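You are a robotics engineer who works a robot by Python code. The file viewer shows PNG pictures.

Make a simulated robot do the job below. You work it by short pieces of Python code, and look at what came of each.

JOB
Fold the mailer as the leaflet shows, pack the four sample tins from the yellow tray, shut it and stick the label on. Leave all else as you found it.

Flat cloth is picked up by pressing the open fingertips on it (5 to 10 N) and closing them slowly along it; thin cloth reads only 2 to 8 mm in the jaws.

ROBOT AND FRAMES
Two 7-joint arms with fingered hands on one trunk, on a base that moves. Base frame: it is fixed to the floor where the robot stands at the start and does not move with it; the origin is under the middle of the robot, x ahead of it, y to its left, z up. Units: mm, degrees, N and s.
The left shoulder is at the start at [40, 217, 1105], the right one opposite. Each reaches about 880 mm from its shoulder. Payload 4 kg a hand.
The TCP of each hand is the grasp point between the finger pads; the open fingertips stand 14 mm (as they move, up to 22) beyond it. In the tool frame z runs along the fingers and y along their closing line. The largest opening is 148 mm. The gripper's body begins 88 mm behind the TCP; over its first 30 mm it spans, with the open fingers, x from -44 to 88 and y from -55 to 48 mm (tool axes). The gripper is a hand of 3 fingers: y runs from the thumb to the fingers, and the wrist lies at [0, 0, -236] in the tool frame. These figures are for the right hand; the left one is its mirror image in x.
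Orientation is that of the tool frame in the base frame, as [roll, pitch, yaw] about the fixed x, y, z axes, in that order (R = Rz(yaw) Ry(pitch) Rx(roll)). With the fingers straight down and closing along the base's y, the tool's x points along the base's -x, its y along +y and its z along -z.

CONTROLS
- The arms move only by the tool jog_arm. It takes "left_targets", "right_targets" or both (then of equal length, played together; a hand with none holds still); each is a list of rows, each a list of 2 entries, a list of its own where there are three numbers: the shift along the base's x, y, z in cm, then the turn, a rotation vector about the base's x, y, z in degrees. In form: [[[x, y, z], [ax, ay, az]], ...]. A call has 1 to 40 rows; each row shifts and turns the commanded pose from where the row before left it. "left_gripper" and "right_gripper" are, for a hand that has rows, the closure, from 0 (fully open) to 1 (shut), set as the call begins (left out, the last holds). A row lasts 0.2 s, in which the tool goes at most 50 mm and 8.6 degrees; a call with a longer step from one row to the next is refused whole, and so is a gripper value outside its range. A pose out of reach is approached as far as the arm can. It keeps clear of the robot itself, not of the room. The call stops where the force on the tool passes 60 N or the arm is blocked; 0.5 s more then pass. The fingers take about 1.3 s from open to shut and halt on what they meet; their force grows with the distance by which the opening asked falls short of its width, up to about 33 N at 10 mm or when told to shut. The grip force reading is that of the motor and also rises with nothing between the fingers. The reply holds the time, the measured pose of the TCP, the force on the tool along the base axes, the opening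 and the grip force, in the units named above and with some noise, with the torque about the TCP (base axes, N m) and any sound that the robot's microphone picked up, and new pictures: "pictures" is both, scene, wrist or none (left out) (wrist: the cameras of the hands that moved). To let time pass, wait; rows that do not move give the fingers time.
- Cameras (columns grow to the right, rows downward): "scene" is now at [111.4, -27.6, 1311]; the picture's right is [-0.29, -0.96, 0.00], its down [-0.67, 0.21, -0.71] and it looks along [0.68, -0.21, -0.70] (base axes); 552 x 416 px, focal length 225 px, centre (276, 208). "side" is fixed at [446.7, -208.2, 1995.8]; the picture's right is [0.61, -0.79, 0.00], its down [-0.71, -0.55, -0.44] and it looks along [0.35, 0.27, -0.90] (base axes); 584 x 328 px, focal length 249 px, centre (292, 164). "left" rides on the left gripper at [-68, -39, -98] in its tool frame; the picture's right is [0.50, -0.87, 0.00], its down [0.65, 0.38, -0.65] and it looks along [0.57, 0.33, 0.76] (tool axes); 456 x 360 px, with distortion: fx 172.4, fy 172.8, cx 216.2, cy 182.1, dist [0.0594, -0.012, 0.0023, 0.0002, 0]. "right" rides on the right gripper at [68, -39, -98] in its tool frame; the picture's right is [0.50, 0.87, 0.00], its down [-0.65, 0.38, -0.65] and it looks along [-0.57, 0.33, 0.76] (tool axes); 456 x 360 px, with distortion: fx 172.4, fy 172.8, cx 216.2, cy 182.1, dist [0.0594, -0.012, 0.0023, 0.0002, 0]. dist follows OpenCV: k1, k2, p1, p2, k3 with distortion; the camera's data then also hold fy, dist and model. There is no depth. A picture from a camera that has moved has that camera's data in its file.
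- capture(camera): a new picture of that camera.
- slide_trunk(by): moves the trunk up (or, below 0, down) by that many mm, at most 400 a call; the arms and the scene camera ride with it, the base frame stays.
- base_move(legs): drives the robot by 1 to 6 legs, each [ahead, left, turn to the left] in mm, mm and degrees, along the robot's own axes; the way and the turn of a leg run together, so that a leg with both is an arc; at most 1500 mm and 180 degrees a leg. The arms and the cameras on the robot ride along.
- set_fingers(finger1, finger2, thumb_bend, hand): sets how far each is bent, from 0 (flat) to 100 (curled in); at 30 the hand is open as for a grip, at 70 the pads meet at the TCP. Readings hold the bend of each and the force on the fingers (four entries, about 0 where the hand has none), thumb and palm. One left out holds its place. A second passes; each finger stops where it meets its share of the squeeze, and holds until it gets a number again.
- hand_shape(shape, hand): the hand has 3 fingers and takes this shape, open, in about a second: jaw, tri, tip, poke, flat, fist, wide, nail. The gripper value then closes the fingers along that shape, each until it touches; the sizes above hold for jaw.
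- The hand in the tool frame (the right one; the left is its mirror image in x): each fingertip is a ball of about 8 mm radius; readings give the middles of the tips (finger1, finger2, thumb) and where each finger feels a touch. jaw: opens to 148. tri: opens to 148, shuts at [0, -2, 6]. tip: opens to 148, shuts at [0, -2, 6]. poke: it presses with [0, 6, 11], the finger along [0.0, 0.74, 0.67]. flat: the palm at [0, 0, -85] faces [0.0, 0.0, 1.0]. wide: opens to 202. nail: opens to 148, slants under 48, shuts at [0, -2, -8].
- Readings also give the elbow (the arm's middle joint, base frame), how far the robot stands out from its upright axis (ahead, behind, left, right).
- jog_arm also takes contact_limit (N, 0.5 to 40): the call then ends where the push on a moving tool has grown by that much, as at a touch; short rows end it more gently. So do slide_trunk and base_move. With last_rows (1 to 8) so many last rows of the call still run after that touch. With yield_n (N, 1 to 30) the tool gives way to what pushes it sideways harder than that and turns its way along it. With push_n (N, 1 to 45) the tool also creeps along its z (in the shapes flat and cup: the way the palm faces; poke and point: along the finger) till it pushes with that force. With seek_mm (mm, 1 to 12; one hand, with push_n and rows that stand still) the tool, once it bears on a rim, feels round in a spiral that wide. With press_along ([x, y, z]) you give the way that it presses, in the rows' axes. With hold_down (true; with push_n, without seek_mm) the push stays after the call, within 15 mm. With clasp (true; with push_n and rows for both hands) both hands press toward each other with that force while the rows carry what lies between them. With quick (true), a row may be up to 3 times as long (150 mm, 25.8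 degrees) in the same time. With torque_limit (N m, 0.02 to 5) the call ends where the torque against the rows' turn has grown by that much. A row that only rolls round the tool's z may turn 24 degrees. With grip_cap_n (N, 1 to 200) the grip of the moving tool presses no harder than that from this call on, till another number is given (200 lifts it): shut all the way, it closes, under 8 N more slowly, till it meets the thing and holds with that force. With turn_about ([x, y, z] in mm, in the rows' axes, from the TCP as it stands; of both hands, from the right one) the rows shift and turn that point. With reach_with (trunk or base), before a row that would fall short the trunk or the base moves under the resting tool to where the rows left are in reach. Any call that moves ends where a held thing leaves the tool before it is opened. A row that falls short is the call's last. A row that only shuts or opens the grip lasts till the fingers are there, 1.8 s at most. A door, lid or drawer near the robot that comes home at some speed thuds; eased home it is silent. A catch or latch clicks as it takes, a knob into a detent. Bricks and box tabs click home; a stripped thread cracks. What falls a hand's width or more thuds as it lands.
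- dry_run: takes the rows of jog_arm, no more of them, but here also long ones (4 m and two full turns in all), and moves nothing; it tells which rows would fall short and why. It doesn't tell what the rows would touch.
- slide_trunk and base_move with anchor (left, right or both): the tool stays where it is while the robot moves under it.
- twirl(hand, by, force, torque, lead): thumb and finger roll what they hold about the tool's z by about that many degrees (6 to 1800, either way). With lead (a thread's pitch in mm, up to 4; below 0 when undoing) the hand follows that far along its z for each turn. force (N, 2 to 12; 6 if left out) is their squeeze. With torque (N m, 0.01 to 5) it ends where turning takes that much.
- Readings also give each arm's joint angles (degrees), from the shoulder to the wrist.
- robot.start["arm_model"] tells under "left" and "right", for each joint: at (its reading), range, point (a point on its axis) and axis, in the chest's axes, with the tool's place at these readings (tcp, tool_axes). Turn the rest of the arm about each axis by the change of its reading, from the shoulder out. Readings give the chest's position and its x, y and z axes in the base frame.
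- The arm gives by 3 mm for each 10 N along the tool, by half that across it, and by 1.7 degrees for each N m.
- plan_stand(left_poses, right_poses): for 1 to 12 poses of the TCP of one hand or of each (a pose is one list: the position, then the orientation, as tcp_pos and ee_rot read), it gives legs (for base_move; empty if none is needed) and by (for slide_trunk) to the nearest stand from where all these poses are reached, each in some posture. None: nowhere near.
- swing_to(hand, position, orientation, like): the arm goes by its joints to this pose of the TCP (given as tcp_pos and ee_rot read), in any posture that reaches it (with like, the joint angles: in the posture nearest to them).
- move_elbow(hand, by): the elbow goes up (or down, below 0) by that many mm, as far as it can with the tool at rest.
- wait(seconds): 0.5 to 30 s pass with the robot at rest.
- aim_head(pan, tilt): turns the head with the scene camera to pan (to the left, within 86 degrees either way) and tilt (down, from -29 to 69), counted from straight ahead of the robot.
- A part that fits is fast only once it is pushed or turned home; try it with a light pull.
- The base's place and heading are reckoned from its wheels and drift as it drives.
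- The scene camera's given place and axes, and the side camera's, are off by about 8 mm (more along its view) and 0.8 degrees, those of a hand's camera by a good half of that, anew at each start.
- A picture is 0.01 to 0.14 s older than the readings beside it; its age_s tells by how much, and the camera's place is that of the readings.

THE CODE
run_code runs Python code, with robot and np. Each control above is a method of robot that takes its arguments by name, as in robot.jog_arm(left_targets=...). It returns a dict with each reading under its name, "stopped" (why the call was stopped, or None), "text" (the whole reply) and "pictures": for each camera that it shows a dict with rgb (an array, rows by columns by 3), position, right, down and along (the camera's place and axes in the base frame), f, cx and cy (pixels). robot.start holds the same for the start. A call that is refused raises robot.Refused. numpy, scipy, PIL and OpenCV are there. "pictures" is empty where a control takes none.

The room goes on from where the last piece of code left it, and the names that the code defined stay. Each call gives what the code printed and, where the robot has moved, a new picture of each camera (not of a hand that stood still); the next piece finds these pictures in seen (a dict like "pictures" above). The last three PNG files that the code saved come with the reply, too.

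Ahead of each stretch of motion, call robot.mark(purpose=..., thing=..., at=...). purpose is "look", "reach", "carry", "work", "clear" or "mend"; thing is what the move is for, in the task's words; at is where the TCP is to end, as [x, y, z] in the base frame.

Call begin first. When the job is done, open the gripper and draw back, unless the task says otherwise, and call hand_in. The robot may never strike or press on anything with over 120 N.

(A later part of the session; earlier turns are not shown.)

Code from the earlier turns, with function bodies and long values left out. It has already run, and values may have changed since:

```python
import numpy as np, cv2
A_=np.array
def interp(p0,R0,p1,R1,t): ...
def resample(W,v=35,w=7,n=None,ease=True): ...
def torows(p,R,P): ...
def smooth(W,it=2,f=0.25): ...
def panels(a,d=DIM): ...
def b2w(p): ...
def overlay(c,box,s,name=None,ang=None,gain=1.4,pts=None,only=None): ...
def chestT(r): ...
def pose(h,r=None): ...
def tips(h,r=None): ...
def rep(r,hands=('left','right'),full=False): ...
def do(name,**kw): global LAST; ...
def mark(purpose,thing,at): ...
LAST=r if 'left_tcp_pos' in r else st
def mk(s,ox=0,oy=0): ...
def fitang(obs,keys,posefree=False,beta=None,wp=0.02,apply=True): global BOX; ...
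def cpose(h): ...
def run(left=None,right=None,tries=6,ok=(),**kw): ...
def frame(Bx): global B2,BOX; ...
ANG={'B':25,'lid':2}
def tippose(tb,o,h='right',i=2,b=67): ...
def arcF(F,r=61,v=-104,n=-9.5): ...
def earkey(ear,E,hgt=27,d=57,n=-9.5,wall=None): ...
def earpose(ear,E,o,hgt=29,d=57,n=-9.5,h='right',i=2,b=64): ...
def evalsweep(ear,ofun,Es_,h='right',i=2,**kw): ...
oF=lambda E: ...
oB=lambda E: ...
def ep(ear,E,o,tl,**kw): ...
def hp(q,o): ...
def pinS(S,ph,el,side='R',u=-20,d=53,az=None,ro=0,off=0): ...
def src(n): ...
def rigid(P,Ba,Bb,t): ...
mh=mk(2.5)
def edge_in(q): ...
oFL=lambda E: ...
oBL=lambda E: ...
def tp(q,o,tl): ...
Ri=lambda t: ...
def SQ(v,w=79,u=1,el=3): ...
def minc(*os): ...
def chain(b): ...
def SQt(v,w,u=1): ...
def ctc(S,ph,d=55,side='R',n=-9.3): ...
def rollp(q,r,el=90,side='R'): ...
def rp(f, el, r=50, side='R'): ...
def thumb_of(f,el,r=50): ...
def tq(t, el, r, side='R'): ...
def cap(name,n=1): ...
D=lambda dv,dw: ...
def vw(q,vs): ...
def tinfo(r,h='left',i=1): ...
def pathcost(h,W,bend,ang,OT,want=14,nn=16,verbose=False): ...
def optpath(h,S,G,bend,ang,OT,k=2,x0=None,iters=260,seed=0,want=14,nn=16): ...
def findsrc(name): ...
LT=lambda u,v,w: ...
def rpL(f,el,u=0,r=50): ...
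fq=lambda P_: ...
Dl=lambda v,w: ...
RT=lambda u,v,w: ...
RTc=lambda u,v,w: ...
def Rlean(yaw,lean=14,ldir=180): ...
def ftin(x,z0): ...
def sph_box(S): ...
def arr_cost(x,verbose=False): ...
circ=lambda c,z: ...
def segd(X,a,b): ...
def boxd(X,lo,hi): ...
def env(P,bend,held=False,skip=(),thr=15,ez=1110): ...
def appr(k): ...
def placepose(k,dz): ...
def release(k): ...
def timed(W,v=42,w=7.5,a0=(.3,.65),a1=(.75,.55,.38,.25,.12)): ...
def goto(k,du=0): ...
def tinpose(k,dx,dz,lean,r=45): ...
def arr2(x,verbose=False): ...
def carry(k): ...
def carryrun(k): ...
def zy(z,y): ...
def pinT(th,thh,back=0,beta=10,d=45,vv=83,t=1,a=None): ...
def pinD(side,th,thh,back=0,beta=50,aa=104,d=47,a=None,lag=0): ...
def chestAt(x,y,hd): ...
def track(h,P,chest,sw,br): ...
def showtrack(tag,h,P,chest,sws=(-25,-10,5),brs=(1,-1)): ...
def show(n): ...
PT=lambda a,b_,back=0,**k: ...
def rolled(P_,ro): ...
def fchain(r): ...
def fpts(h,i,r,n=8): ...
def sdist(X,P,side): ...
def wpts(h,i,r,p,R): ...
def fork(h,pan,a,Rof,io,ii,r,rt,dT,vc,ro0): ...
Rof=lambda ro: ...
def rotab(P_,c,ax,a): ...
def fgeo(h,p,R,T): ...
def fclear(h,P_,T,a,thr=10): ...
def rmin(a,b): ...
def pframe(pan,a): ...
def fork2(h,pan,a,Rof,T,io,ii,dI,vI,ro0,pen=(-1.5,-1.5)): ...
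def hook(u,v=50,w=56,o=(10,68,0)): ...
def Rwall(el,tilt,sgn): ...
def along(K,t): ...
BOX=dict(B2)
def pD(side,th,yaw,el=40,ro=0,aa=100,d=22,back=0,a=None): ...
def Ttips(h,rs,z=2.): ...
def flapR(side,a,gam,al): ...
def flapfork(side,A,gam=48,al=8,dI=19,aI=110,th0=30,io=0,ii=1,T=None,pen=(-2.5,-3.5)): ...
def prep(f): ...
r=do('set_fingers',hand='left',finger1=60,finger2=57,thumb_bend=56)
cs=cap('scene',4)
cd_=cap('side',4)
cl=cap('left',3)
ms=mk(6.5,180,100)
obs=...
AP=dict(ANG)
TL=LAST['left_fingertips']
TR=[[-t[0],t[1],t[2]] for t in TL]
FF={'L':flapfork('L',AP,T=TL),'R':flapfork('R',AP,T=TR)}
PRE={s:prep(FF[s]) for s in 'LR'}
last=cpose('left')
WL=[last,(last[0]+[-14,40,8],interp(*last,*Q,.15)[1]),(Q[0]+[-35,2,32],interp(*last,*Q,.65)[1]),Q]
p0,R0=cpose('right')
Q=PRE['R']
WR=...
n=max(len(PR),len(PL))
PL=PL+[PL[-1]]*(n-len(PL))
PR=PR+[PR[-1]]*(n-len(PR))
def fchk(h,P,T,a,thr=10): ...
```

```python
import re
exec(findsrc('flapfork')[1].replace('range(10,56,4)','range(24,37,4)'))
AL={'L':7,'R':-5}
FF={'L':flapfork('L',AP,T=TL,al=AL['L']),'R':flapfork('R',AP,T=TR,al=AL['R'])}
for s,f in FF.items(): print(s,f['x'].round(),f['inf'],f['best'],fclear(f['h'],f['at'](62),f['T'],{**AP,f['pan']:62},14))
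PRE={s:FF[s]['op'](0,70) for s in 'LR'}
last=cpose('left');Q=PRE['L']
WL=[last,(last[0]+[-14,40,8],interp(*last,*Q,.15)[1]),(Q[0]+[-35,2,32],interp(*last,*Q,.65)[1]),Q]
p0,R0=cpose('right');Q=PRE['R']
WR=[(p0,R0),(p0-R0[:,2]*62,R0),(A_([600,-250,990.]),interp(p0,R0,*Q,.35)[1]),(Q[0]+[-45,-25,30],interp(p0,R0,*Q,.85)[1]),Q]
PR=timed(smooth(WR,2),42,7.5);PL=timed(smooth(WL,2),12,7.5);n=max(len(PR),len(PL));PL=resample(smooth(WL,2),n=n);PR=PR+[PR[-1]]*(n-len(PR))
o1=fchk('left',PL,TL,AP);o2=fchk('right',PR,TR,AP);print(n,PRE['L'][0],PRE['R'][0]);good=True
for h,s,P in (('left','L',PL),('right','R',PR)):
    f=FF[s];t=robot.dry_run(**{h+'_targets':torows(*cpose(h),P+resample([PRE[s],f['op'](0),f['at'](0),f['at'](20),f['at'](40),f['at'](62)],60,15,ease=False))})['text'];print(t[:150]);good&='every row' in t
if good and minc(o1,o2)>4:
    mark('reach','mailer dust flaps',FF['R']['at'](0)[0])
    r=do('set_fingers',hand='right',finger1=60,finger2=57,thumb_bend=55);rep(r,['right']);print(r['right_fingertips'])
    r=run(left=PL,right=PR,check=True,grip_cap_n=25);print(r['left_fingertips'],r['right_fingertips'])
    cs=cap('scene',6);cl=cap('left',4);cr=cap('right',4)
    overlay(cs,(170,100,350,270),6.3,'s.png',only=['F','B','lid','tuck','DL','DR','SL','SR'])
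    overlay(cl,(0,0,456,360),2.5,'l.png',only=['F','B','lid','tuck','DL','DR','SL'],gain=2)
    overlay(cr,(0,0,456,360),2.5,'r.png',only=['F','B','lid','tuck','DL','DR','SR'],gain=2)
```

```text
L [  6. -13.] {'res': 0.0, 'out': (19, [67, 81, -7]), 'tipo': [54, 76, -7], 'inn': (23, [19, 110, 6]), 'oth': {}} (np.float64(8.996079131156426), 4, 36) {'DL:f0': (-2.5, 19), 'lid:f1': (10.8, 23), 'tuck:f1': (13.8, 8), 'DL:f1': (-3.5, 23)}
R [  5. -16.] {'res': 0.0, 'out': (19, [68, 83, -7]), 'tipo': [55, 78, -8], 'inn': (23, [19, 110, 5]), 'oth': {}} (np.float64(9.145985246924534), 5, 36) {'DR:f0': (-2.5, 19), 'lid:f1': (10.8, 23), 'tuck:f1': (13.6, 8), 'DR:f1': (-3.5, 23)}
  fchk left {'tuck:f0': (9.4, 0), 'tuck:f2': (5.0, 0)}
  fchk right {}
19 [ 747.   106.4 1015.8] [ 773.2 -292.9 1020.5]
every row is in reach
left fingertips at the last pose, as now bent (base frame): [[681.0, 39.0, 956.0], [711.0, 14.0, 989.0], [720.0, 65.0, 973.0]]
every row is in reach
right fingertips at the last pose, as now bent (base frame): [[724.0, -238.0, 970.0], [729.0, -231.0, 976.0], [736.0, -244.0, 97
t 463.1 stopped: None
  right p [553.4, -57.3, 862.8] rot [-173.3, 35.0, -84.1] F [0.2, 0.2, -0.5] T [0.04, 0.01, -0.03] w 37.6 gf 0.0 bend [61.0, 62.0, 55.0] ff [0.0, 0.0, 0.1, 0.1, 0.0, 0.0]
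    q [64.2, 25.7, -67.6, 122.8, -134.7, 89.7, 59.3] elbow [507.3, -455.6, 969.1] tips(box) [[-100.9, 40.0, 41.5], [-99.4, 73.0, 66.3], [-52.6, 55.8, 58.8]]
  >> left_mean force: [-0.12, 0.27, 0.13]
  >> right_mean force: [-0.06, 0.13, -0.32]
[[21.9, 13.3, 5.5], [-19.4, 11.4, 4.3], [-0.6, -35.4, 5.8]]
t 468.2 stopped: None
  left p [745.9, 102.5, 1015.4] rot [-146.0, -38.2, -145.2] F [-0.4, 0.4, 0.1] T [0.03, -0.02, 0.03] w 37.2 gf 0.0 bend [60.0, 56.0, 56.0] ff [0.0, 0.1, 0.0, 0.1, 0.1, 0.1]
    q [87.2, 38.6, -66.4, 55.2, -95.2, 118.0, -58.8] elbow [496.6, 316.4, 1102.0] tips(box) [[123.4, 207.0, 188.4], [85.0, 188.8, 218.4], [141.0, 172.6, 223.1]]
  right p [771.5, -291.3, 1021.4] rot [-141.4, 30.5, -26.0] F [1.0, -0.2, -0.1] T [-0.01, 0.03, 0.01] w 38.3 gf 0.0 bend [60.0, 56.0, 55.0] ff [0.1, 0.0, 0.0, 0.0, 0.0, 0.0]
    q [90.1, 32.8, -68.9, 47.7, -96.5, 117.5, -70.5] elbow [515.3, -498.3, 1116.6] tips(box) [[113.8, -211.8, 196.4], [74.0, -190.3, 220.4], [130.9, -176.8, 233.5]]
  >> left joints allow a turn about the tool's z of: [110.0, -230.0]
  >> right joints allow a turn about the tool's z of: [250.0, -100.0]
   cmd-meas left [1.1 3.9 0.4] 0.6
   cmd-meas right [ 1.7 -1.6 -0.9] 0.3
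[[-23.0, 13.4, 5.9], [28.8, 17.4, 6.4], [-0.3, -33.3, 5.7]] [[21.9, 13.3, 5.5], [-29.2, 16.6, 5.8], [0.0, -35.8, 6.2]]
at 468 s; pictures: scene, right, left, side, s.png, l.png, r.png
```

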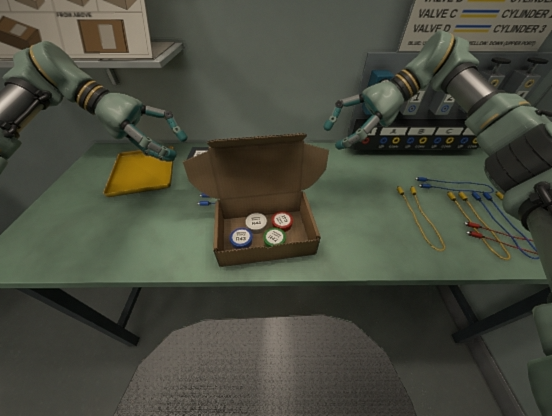

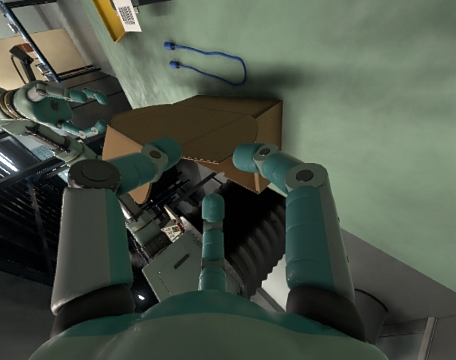

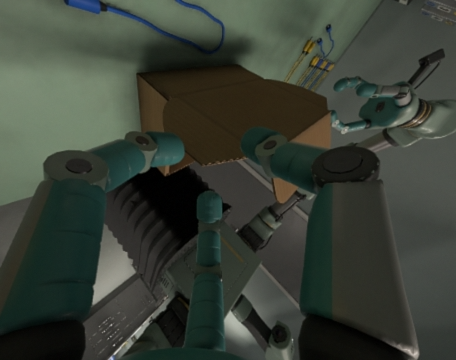

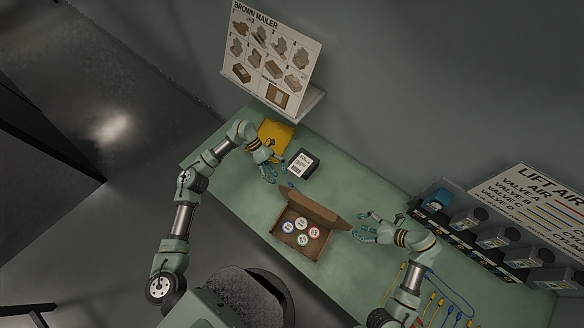

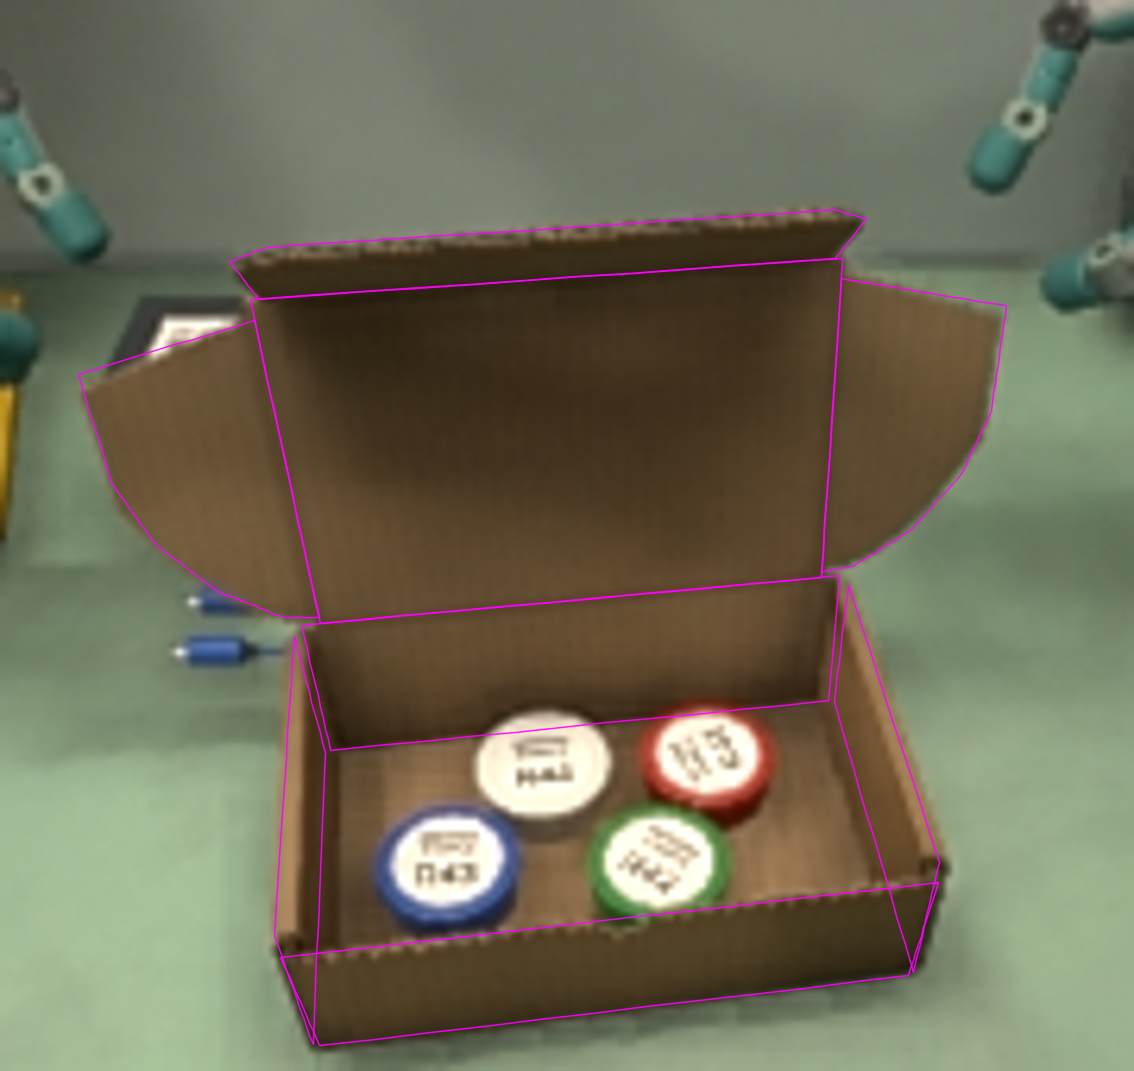

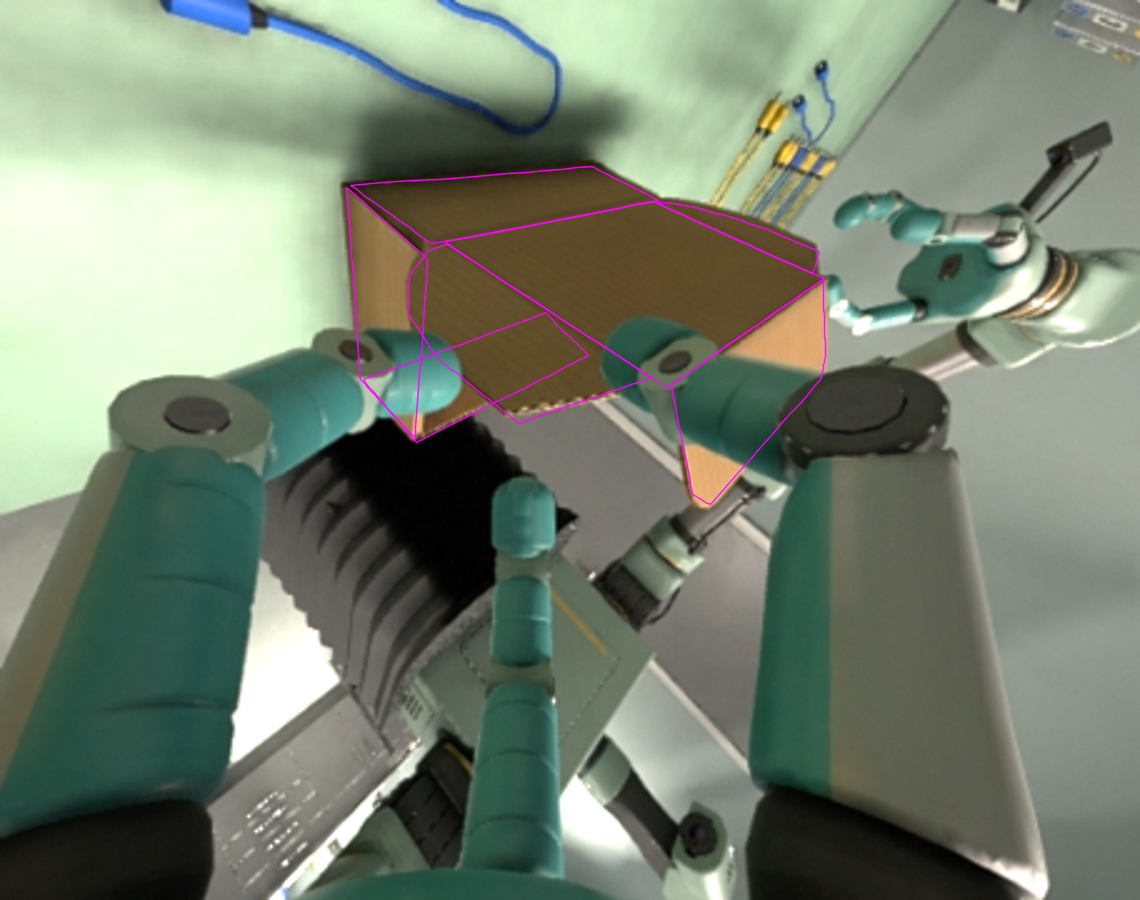

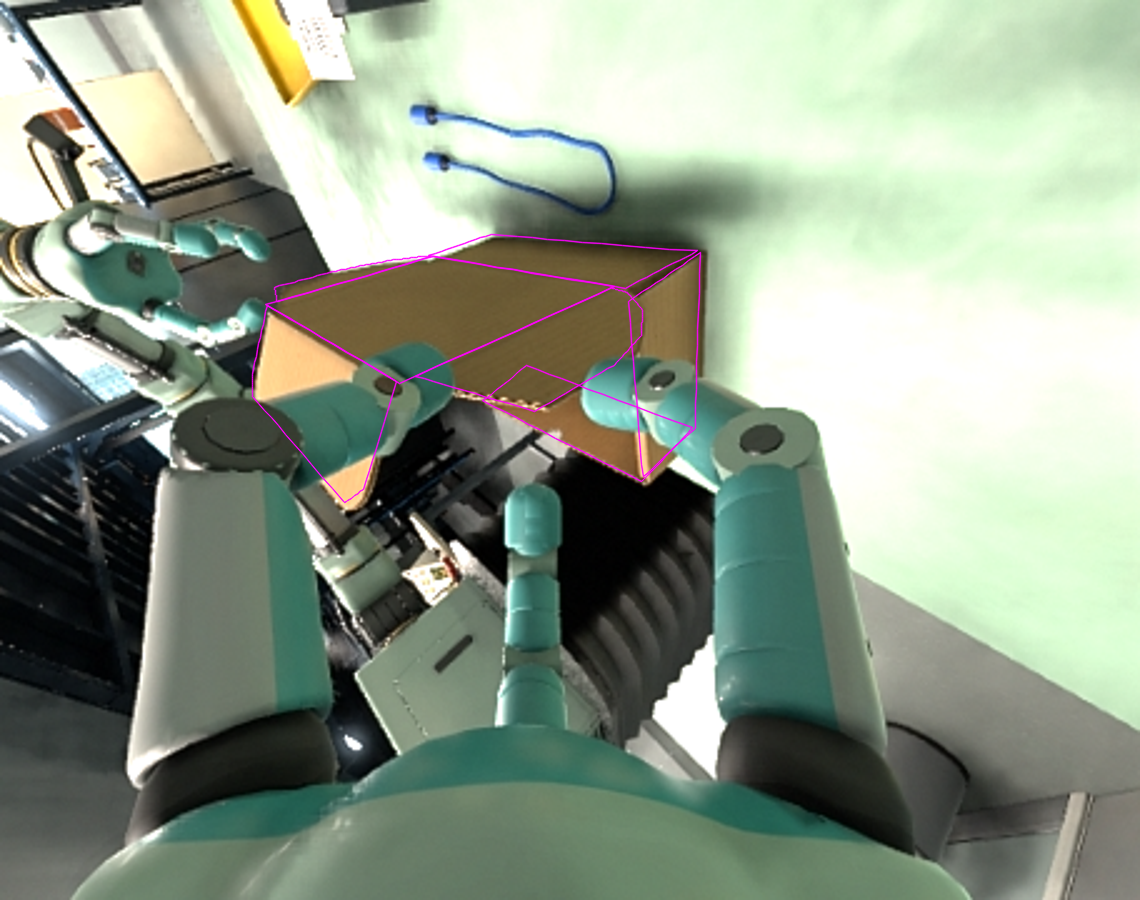

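```python
TL=LAST['left_fingertips'];TR=LAST['right_fingertips'];ANG.update(DL=1.5,DR=1.5);AP=dict(ANG)
FF={'L':flapfork('L',AP,T=TL,al=AL['L']),'R':flapfork('R',AP,T=TR,al=AL['R'])}
PP={}
for s,f in FF.items():
    print(s,f['x'].round(),f['inf'],f['best']);h=f['h']
    O=f['op'](1.5);E=f['at'](1.5)
    PP[s]=[f['op'](1.5,b) for b in (62,46,28,13,4)]+[interp(*O,*E,t) for t in (.12,.32,.53,.73,.9)]+[f['at'](t) for t in (3,7,12,17,22,27,30)]
    fchk(h,PP[s][:8],f['T'],AP)
mark('work','mailer dust flaps',FF['R']['at'](62)[0])
r=run(left=PP['L'],right=PP['R'],check=True);print(r['left_fingertips'],r['right_fingertips'])
A2={**ANG,'DL':30,'DR':30}
cs=cap('scene',4);cl=cap('left',3);cr=cap('right',3)
overlay(cs,(170,100,350,270),6.3,'s.png',ang=A2,only=['F','B','lid','tuck','DL','DR','SL','SR'])
overlay(cl,(0,0,456,360),2.5,'l.png',ang=A2,only=['F','B','lid','tuck','DL','DR','SL'],gain=2)
overlay(cr,(0,0,456,360),2.5,'r.png',ang=A2,only=['F','B','lid','tuck','DL','DR','SR'],gain=1.7)
```

```text
L [  6. -10.] {'res': 0.0, 'out': (19, [65, 78, -7]), 'tipo': [52, 72, -7], 'inn': (23, [19, 110, 6]), 'oth': {}} (np.float64(9.768559973522995), 4, 36)
  fchk left {'DL:f1': (4.8, 17), 'DL:f0': (4.2, 17)}
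R [  5. -13.] {'res': 0.0, 'out': (18, [68, 81, -7]), 'tipo': [53, 75, -9], 'inn': (23, [19, 110, 5]), 'oth': {}} (np.float64(10.17826813784748), 5, 36)
  fchk right {'DR:f0': (4.2, 17), 'DR:f1': (5.0, 17)}
t 473.0 stopped: None
  left p [720.0, 54.0, 970.9] rot [176.9, -46.1, -63.0] F [0.4, -0.8, -0.2] T [0.08, -0.03, -0.09] w 36.4 gf 2.7 bend [61.0, 56.0, 56.0] ff [2.6, 2.3, 0.1, 0.0, 0.0, 0.0]
    q [68.8, 47.9, -50.9, 99.0, -108.3, 84.7, 45.7] elbow [443.7, 368.6, 1031.4] tips(box) [[70.8, 154.3, 149.9], [85.1, 119.5, 187.3], [120.4, 156.5, 162.5]]
  right p [747.3, -244.8, 973.6] rot [-170.8, 44.0, -101.1] F [0.5, -0.7, -1.3] T [-0.12, -0.1, 0.13] w 37.3 gf 3.0 bend [61.0, 56.0, 55.0] ff [2.9, 2.5, 0.0, 0.0, 0.0, 0.1]
    q [72.5, 43.0, -53.9, 93.8, -111.4, 85.5, 34.9] elbow [468.2, -554.1, 1035.6] tips(box) [[73.9, -158.0, 149.3], [80.2, -120.2, 185.2], [122.0, -160.9, 170.3]]
  >> left_touch: [[-25.4, 24.2, -0.8], [30.0, 6.8, 5.8], -]
  >> right_touch: [[30.9, 23.9, -6.0], [-28.4, 10.1, 6.3], -]
  >> left joints allow a turn about the tool's z of: [220.0, -160.0]
  >> right joints allow a turn about the tool's z of: [170.0, -210.0]
   cmd-meas left [0.6 2.4 0.4] 0.4
   cmd-meas right [ 1.2 -2.   0.3] 0.5
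[[-20.6, 13.7, 5.3], [32.4, 13.2, 6.4], [-0.3, -33.3, 5.7]] [[22.4, 11.7, 6.2], [-29.9, 16.4, 6.0], [0.0, -35.8, 6.2]]
at 473 s; pictures: scene, right, left, side, s.png, l.png, r.png
```

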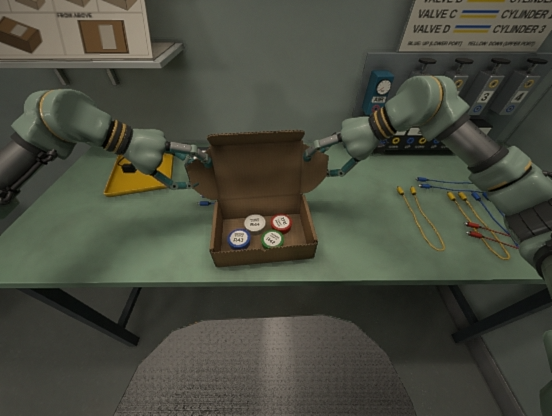

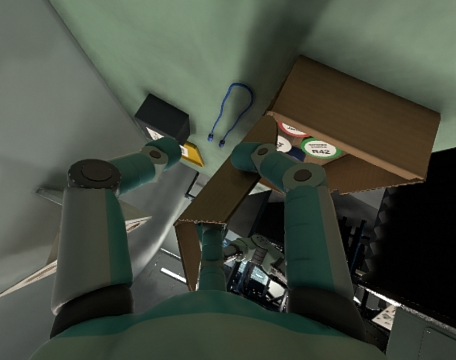

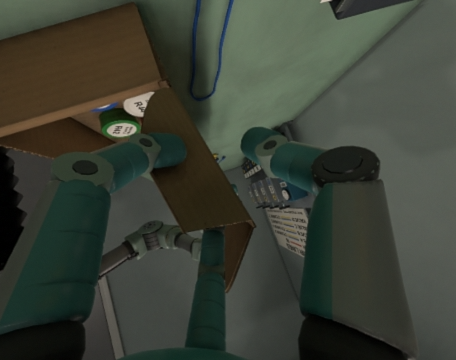

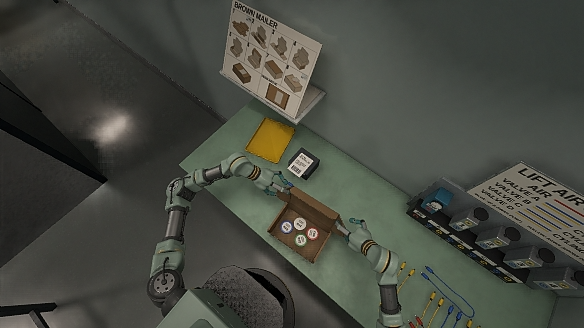

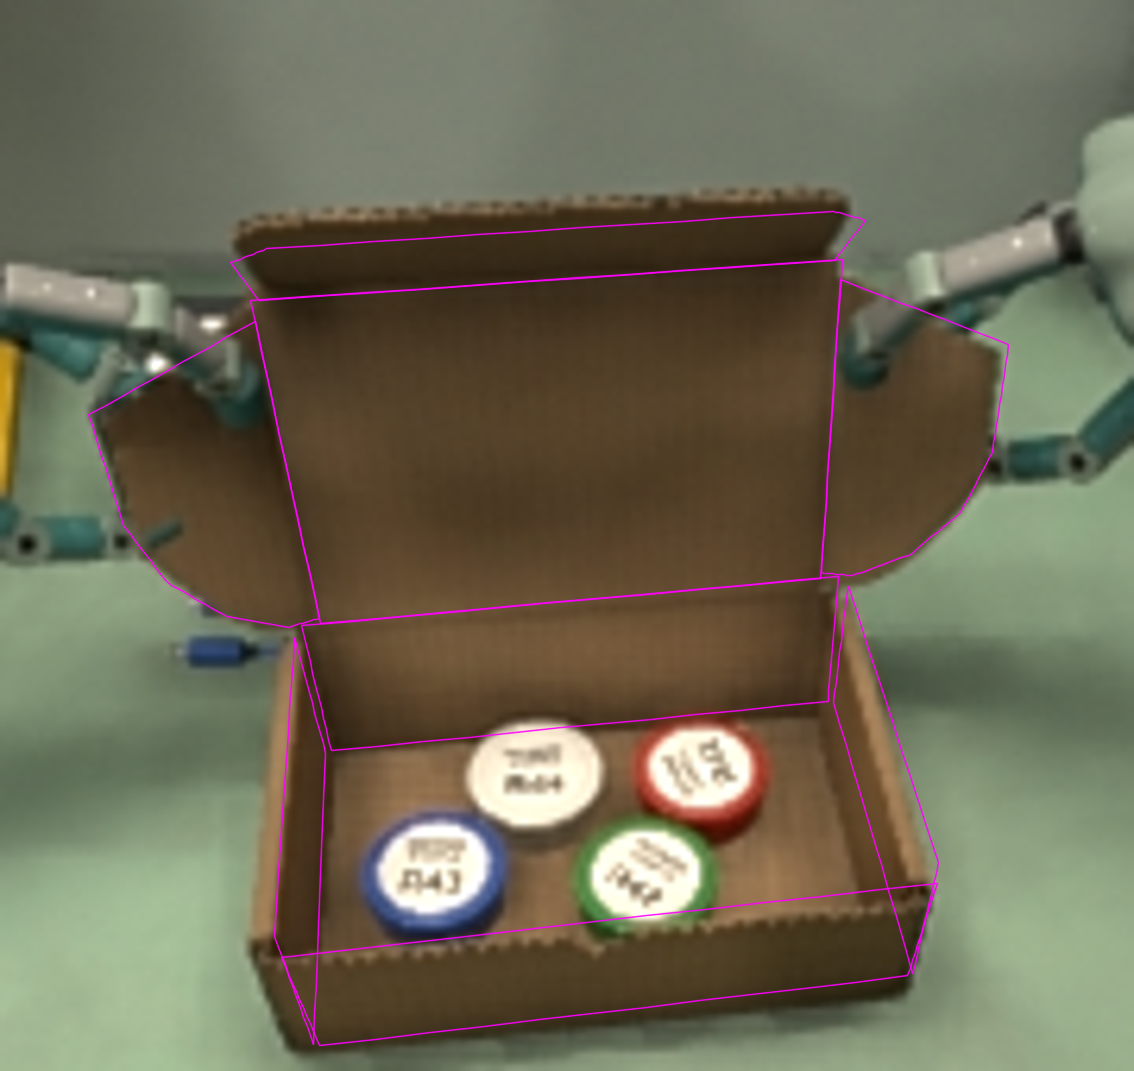

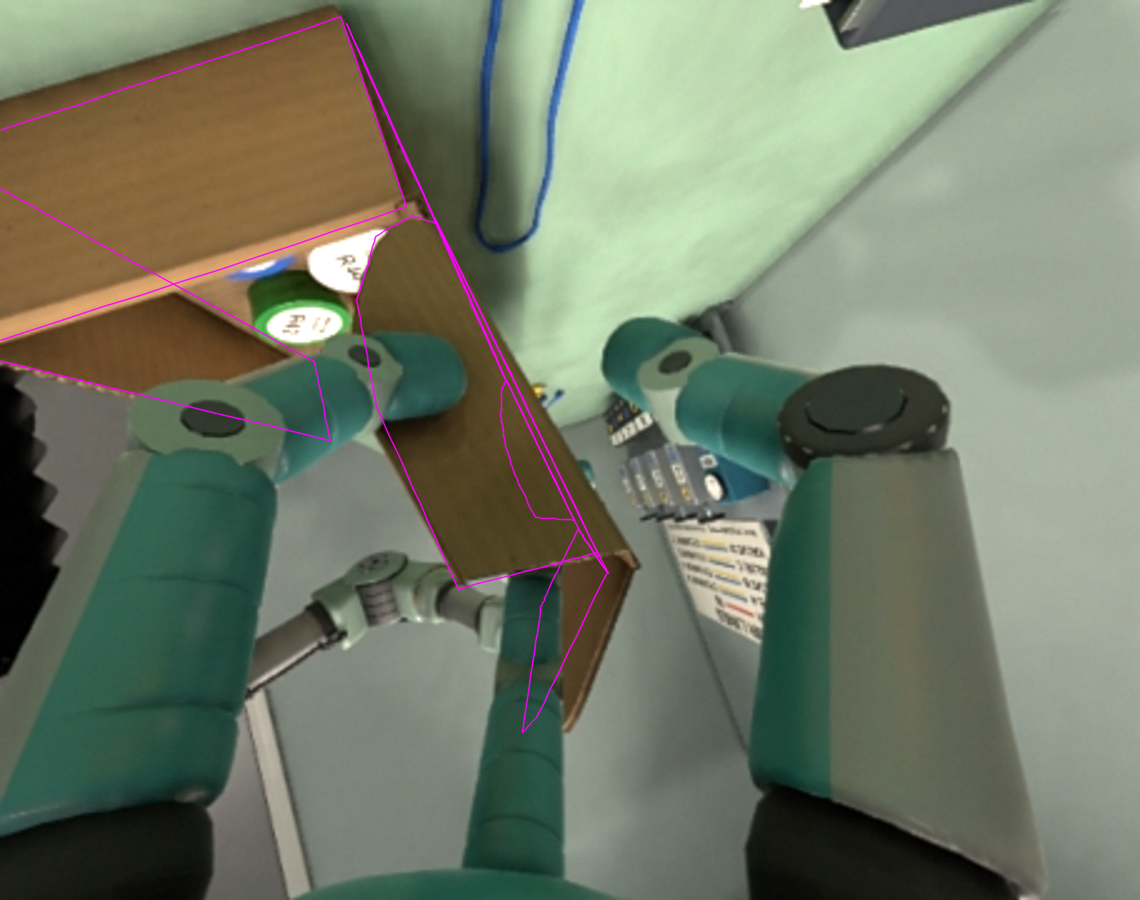

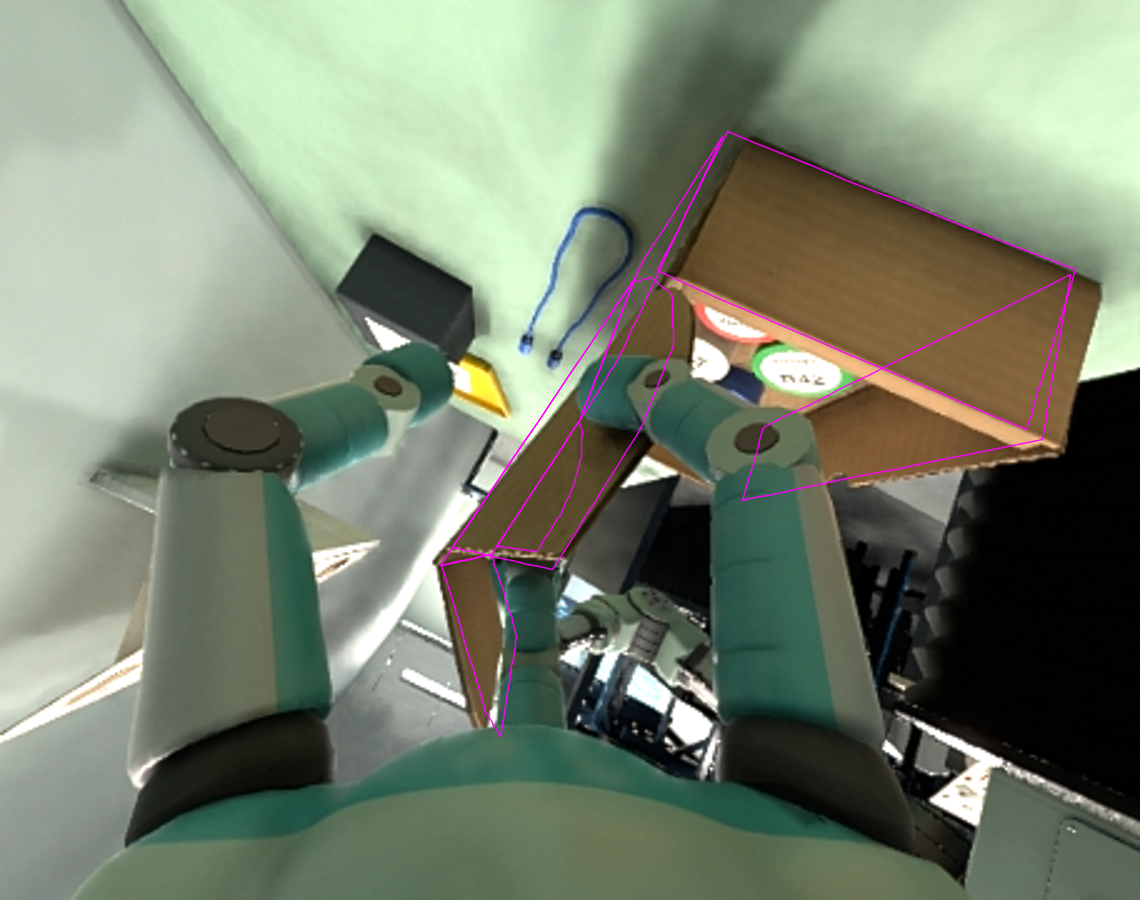

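```python
ms=mk(6.3,170,100);ANG.update(DL=32,DR=32)
obs=[(cs,ms,{'Df_R':(1001,357),'Df_L':(95,413),'T_R':(818,190),'T_L':(268,215),'Ft_R':(933,905),'Ft_L':(256,962),'C_FR':(908,993),'C_FL':(292,1052)}),
 (cl,mh,{'Lf_L':(636,566),'Df_L':(457,585),'C_BL':(333,7),'St_BL':(415,202)}),(cr,mh,{'Lf_R':(435,565),'Df_R':(568,562),'C_BR':(748,140),'C_FR':(1101,287),'Ft_R':(1063,455)})]
x=fitang(obs,['lid','tuck','F','DL','DR'],posefree=True,apply=True);frame(BOX);print(BOX,ANG)
PP={}
for s,f in FF.items():
    h=f['h'];P,o,e_d,e_c,nin=pframe(f['pan'],ANG);ax=e_c*np.sign(np.cross(e_d,nin)@e_c);T=LAST[h+'_fingertips']
    print(s,[np.round([(q-o)@e for e in(e_d,e_c,nin)],1).tolist() for q in tips(h)],'M',round(float((A_(LAST[h+'_wrist_torque'])+np.cross((pose(h)[0]-o)/1000,LAST[h+'_force']))@ax),3))
    PP[s]=[rotab(cpose(h),o,ax,t) for t in (2.5,7,12.5,18,23.5,28,31,32.5)]
    print(fclear(h,PP[s][-1],T,{**ANG,f['pan']:ANG[f['pan']]+32.5},15));showtrack(s,h,[cpose(h)]+PP[s],chestT(LAST),brs=(1,),sws=(-25,-15,-5))
print(robot.dry_run(left_targets=torows(*cpose('left'),PP['L']),right_targets=torows(*cpose('right'),PP['R']))['text'][:200])
```

```text
{'lid': -5.3, 'tuck': 50.1, 'F': 80.7, 'DL': 39.5, 'DR': 31.2} dpose [-5.4  2.8 -1.8  0. ] rms 2.22
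{'c': array([ 641.1, -100. ,  803. ]), 'yaw': np.float64(3.6089477875087863)} {'B': 85, 'lid': -5.3, 'F': 80.7, 'FL': 90, 'BR': 90, 'BL': 90, 'FR': 90, 'SR': 90, 'IR': 180, 'DR': 31.2, 'DL': 39.5, 'SL': 90, 'IL': 180, 'tuck': 50.1}
L [[50.0, 72.4, -8.9], [18.2, 111.9, 6.4], [23.4, 93.6, -47.1]] M -0.08
{'DL:f0': (2.0, 23), 'lid:f1': (10.9, 23), 'DL:f1': (-4.6, 23)}
L +  | m  17 j5 q5 -106>-146 q6   83> 100 q7   45>  93 | m  22 j4 q5  -97>-139 q6   73>  88 q7   47> 101 | m  22 j4 q5  -87>-133 q6   63>  77 q7   48> 109
R [[48.9, 74.1, -15.3], [17.2, 110.3, 5.6], [27.6, 103.4, -53.3]] M -0.137
{'DR:f0': (4.5, 17), 'lid:f1': (9.6, 23), 'DR:f1': (-5.5, 23)}
R +  | m  14 j5 q5 -109>-149 q6   84> 101 q7   35>  80 | m  22 j5 q5  -99>-141 q6   74>  90 q7   37>  89 | m  27 j4 q5  -89>-135 q6   64>  79 q7   38>  97
every row is in reach
left fingertips at the last pose, as now bent (base frame): [[684.0, 36.0, 956.0], [717.0, 13.0, 991.0], [722.0, 66.0, 971.0]]
right fingertips at the last pose, as now bent (bas
at 473 s; pictures: scene, side
```

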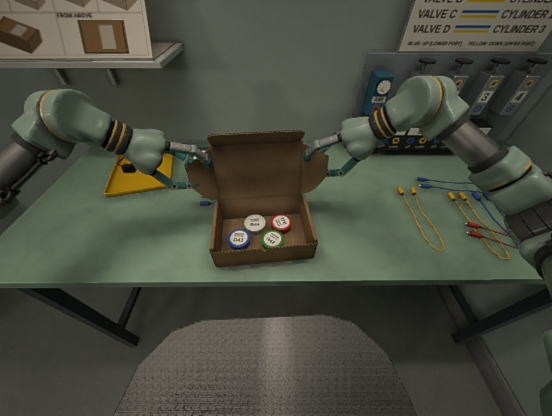

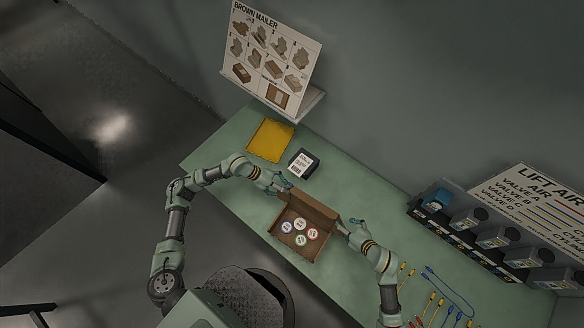

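```python
PA={s:cpose(FF[s]['h']) for s in 'LR'};AX={}
for s,f in FF.items():
    P,o,e_d,e_c,nin=pframe(f['pan'],ANG);AX[s]=(o,e_c*np.sign(np.cross(e_d,nin)@e_c))
r=run(left=PP['L'],right=PP['R'],check=True);print(r['left_fingertips'],r['right_fingertips'])
ANG.update(DL=70,DR=65)
cs=cap('scene',4);cl=cap('left',3);cr=cap('right',3)
overlay(cs,(170,100,350,270),6.3,'s.png',only=['F','B','lid','tuck','DL','DR','SL','SR'])
overlay(cl,(0,0,456,360),2.5,'l.png',only=['F','B','lid','tuck','DL','DR','SL'],gain=2)
overlay(cr,(0,0,456,360),2.5,'r.png',only=['F','B','lid','tuck','DL','DR','SR'],gain=1.7)
for s,f in FF.items():
    h=f['h'];o,ax=AX[s];print(s,'M',round(float((A_(LAST[h+'_wrist_torque'])+np.cross((pose(h)[0]-o)/1000,LAST[h+'_force']))@ax),3))
```

```text
t 475.2 stopped: None
  left p [699.2, 40.3, 973.7] rot [-178.2, -41.4, -34.6] F [0.6, -0.4, -0.6] T [0.08, 0.0, -0.12] w 36.4 gf 2.5 bend [61.0, 55.0, 56.0] ff [2.4, 2.5, 0.0, 0.0, 0.1, 0.1]
    q [73.6, 46.4, -57.8, 122.0, -144.4, 96.0, 96.4] elbow [457.7, 356.9, 1044.1] tips(box) [[49.2, 132.9, 152.8], [80.7, 107.3, 186.2], [89.7, 160.9, 167.0]]
  right p [723.8, -237.5, 978.2] rot [-167.6, 38.8, -131.1] F [-0.4, -1.4, 0.6] T [-0.07, -0.03, 0.13] w 41.2 gf 2.1 bend [59.0, 56.0, 55.0] ff [2.2, 2.5, 0.0, 0.1, 0.1, 0.1]
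    q [77.2, 42.2, -61.2, 116.6, -145.9, 97.3, 84.8] elbow [479.4, -547.7, 1056.8] tips(box) [[55.0, -142.8, 152.6], [82.5, -109.2, 185.8], [98.9, -168.7, 176.5]]
  >> left_touch: [[-26.0, 24.4, -0.6], [30.5, 7.9, 5.9], -]
  >> right_touch: [[32.3, 27.3, -4.7], [-26.5, 12.7, 6.6], -]
  >> left joints allow a turn about the tool's z of: [320.0, -100.0]
  >> right joints allow a turn about the tool's z of: [100.0, -310.0]
   cmd-meas left [1.6 2.6 1.4] 0.3
   cmd-meas right [ 1.2 -2.5 -0.1] 0.3
[[-20.6, 13.7, 5.3], [31.9, 14.4, 7.0], [-0.3, -33.3, 5.7]] [[24.7, 14.8, 6.1], [-29.8, 19.1, 6.4], [0.0, -35.8, 6.2]]
L M -0.108
R M -0.132
at 476 s; pictures: scene, right, left, side, s.png, l.png, r.png
```

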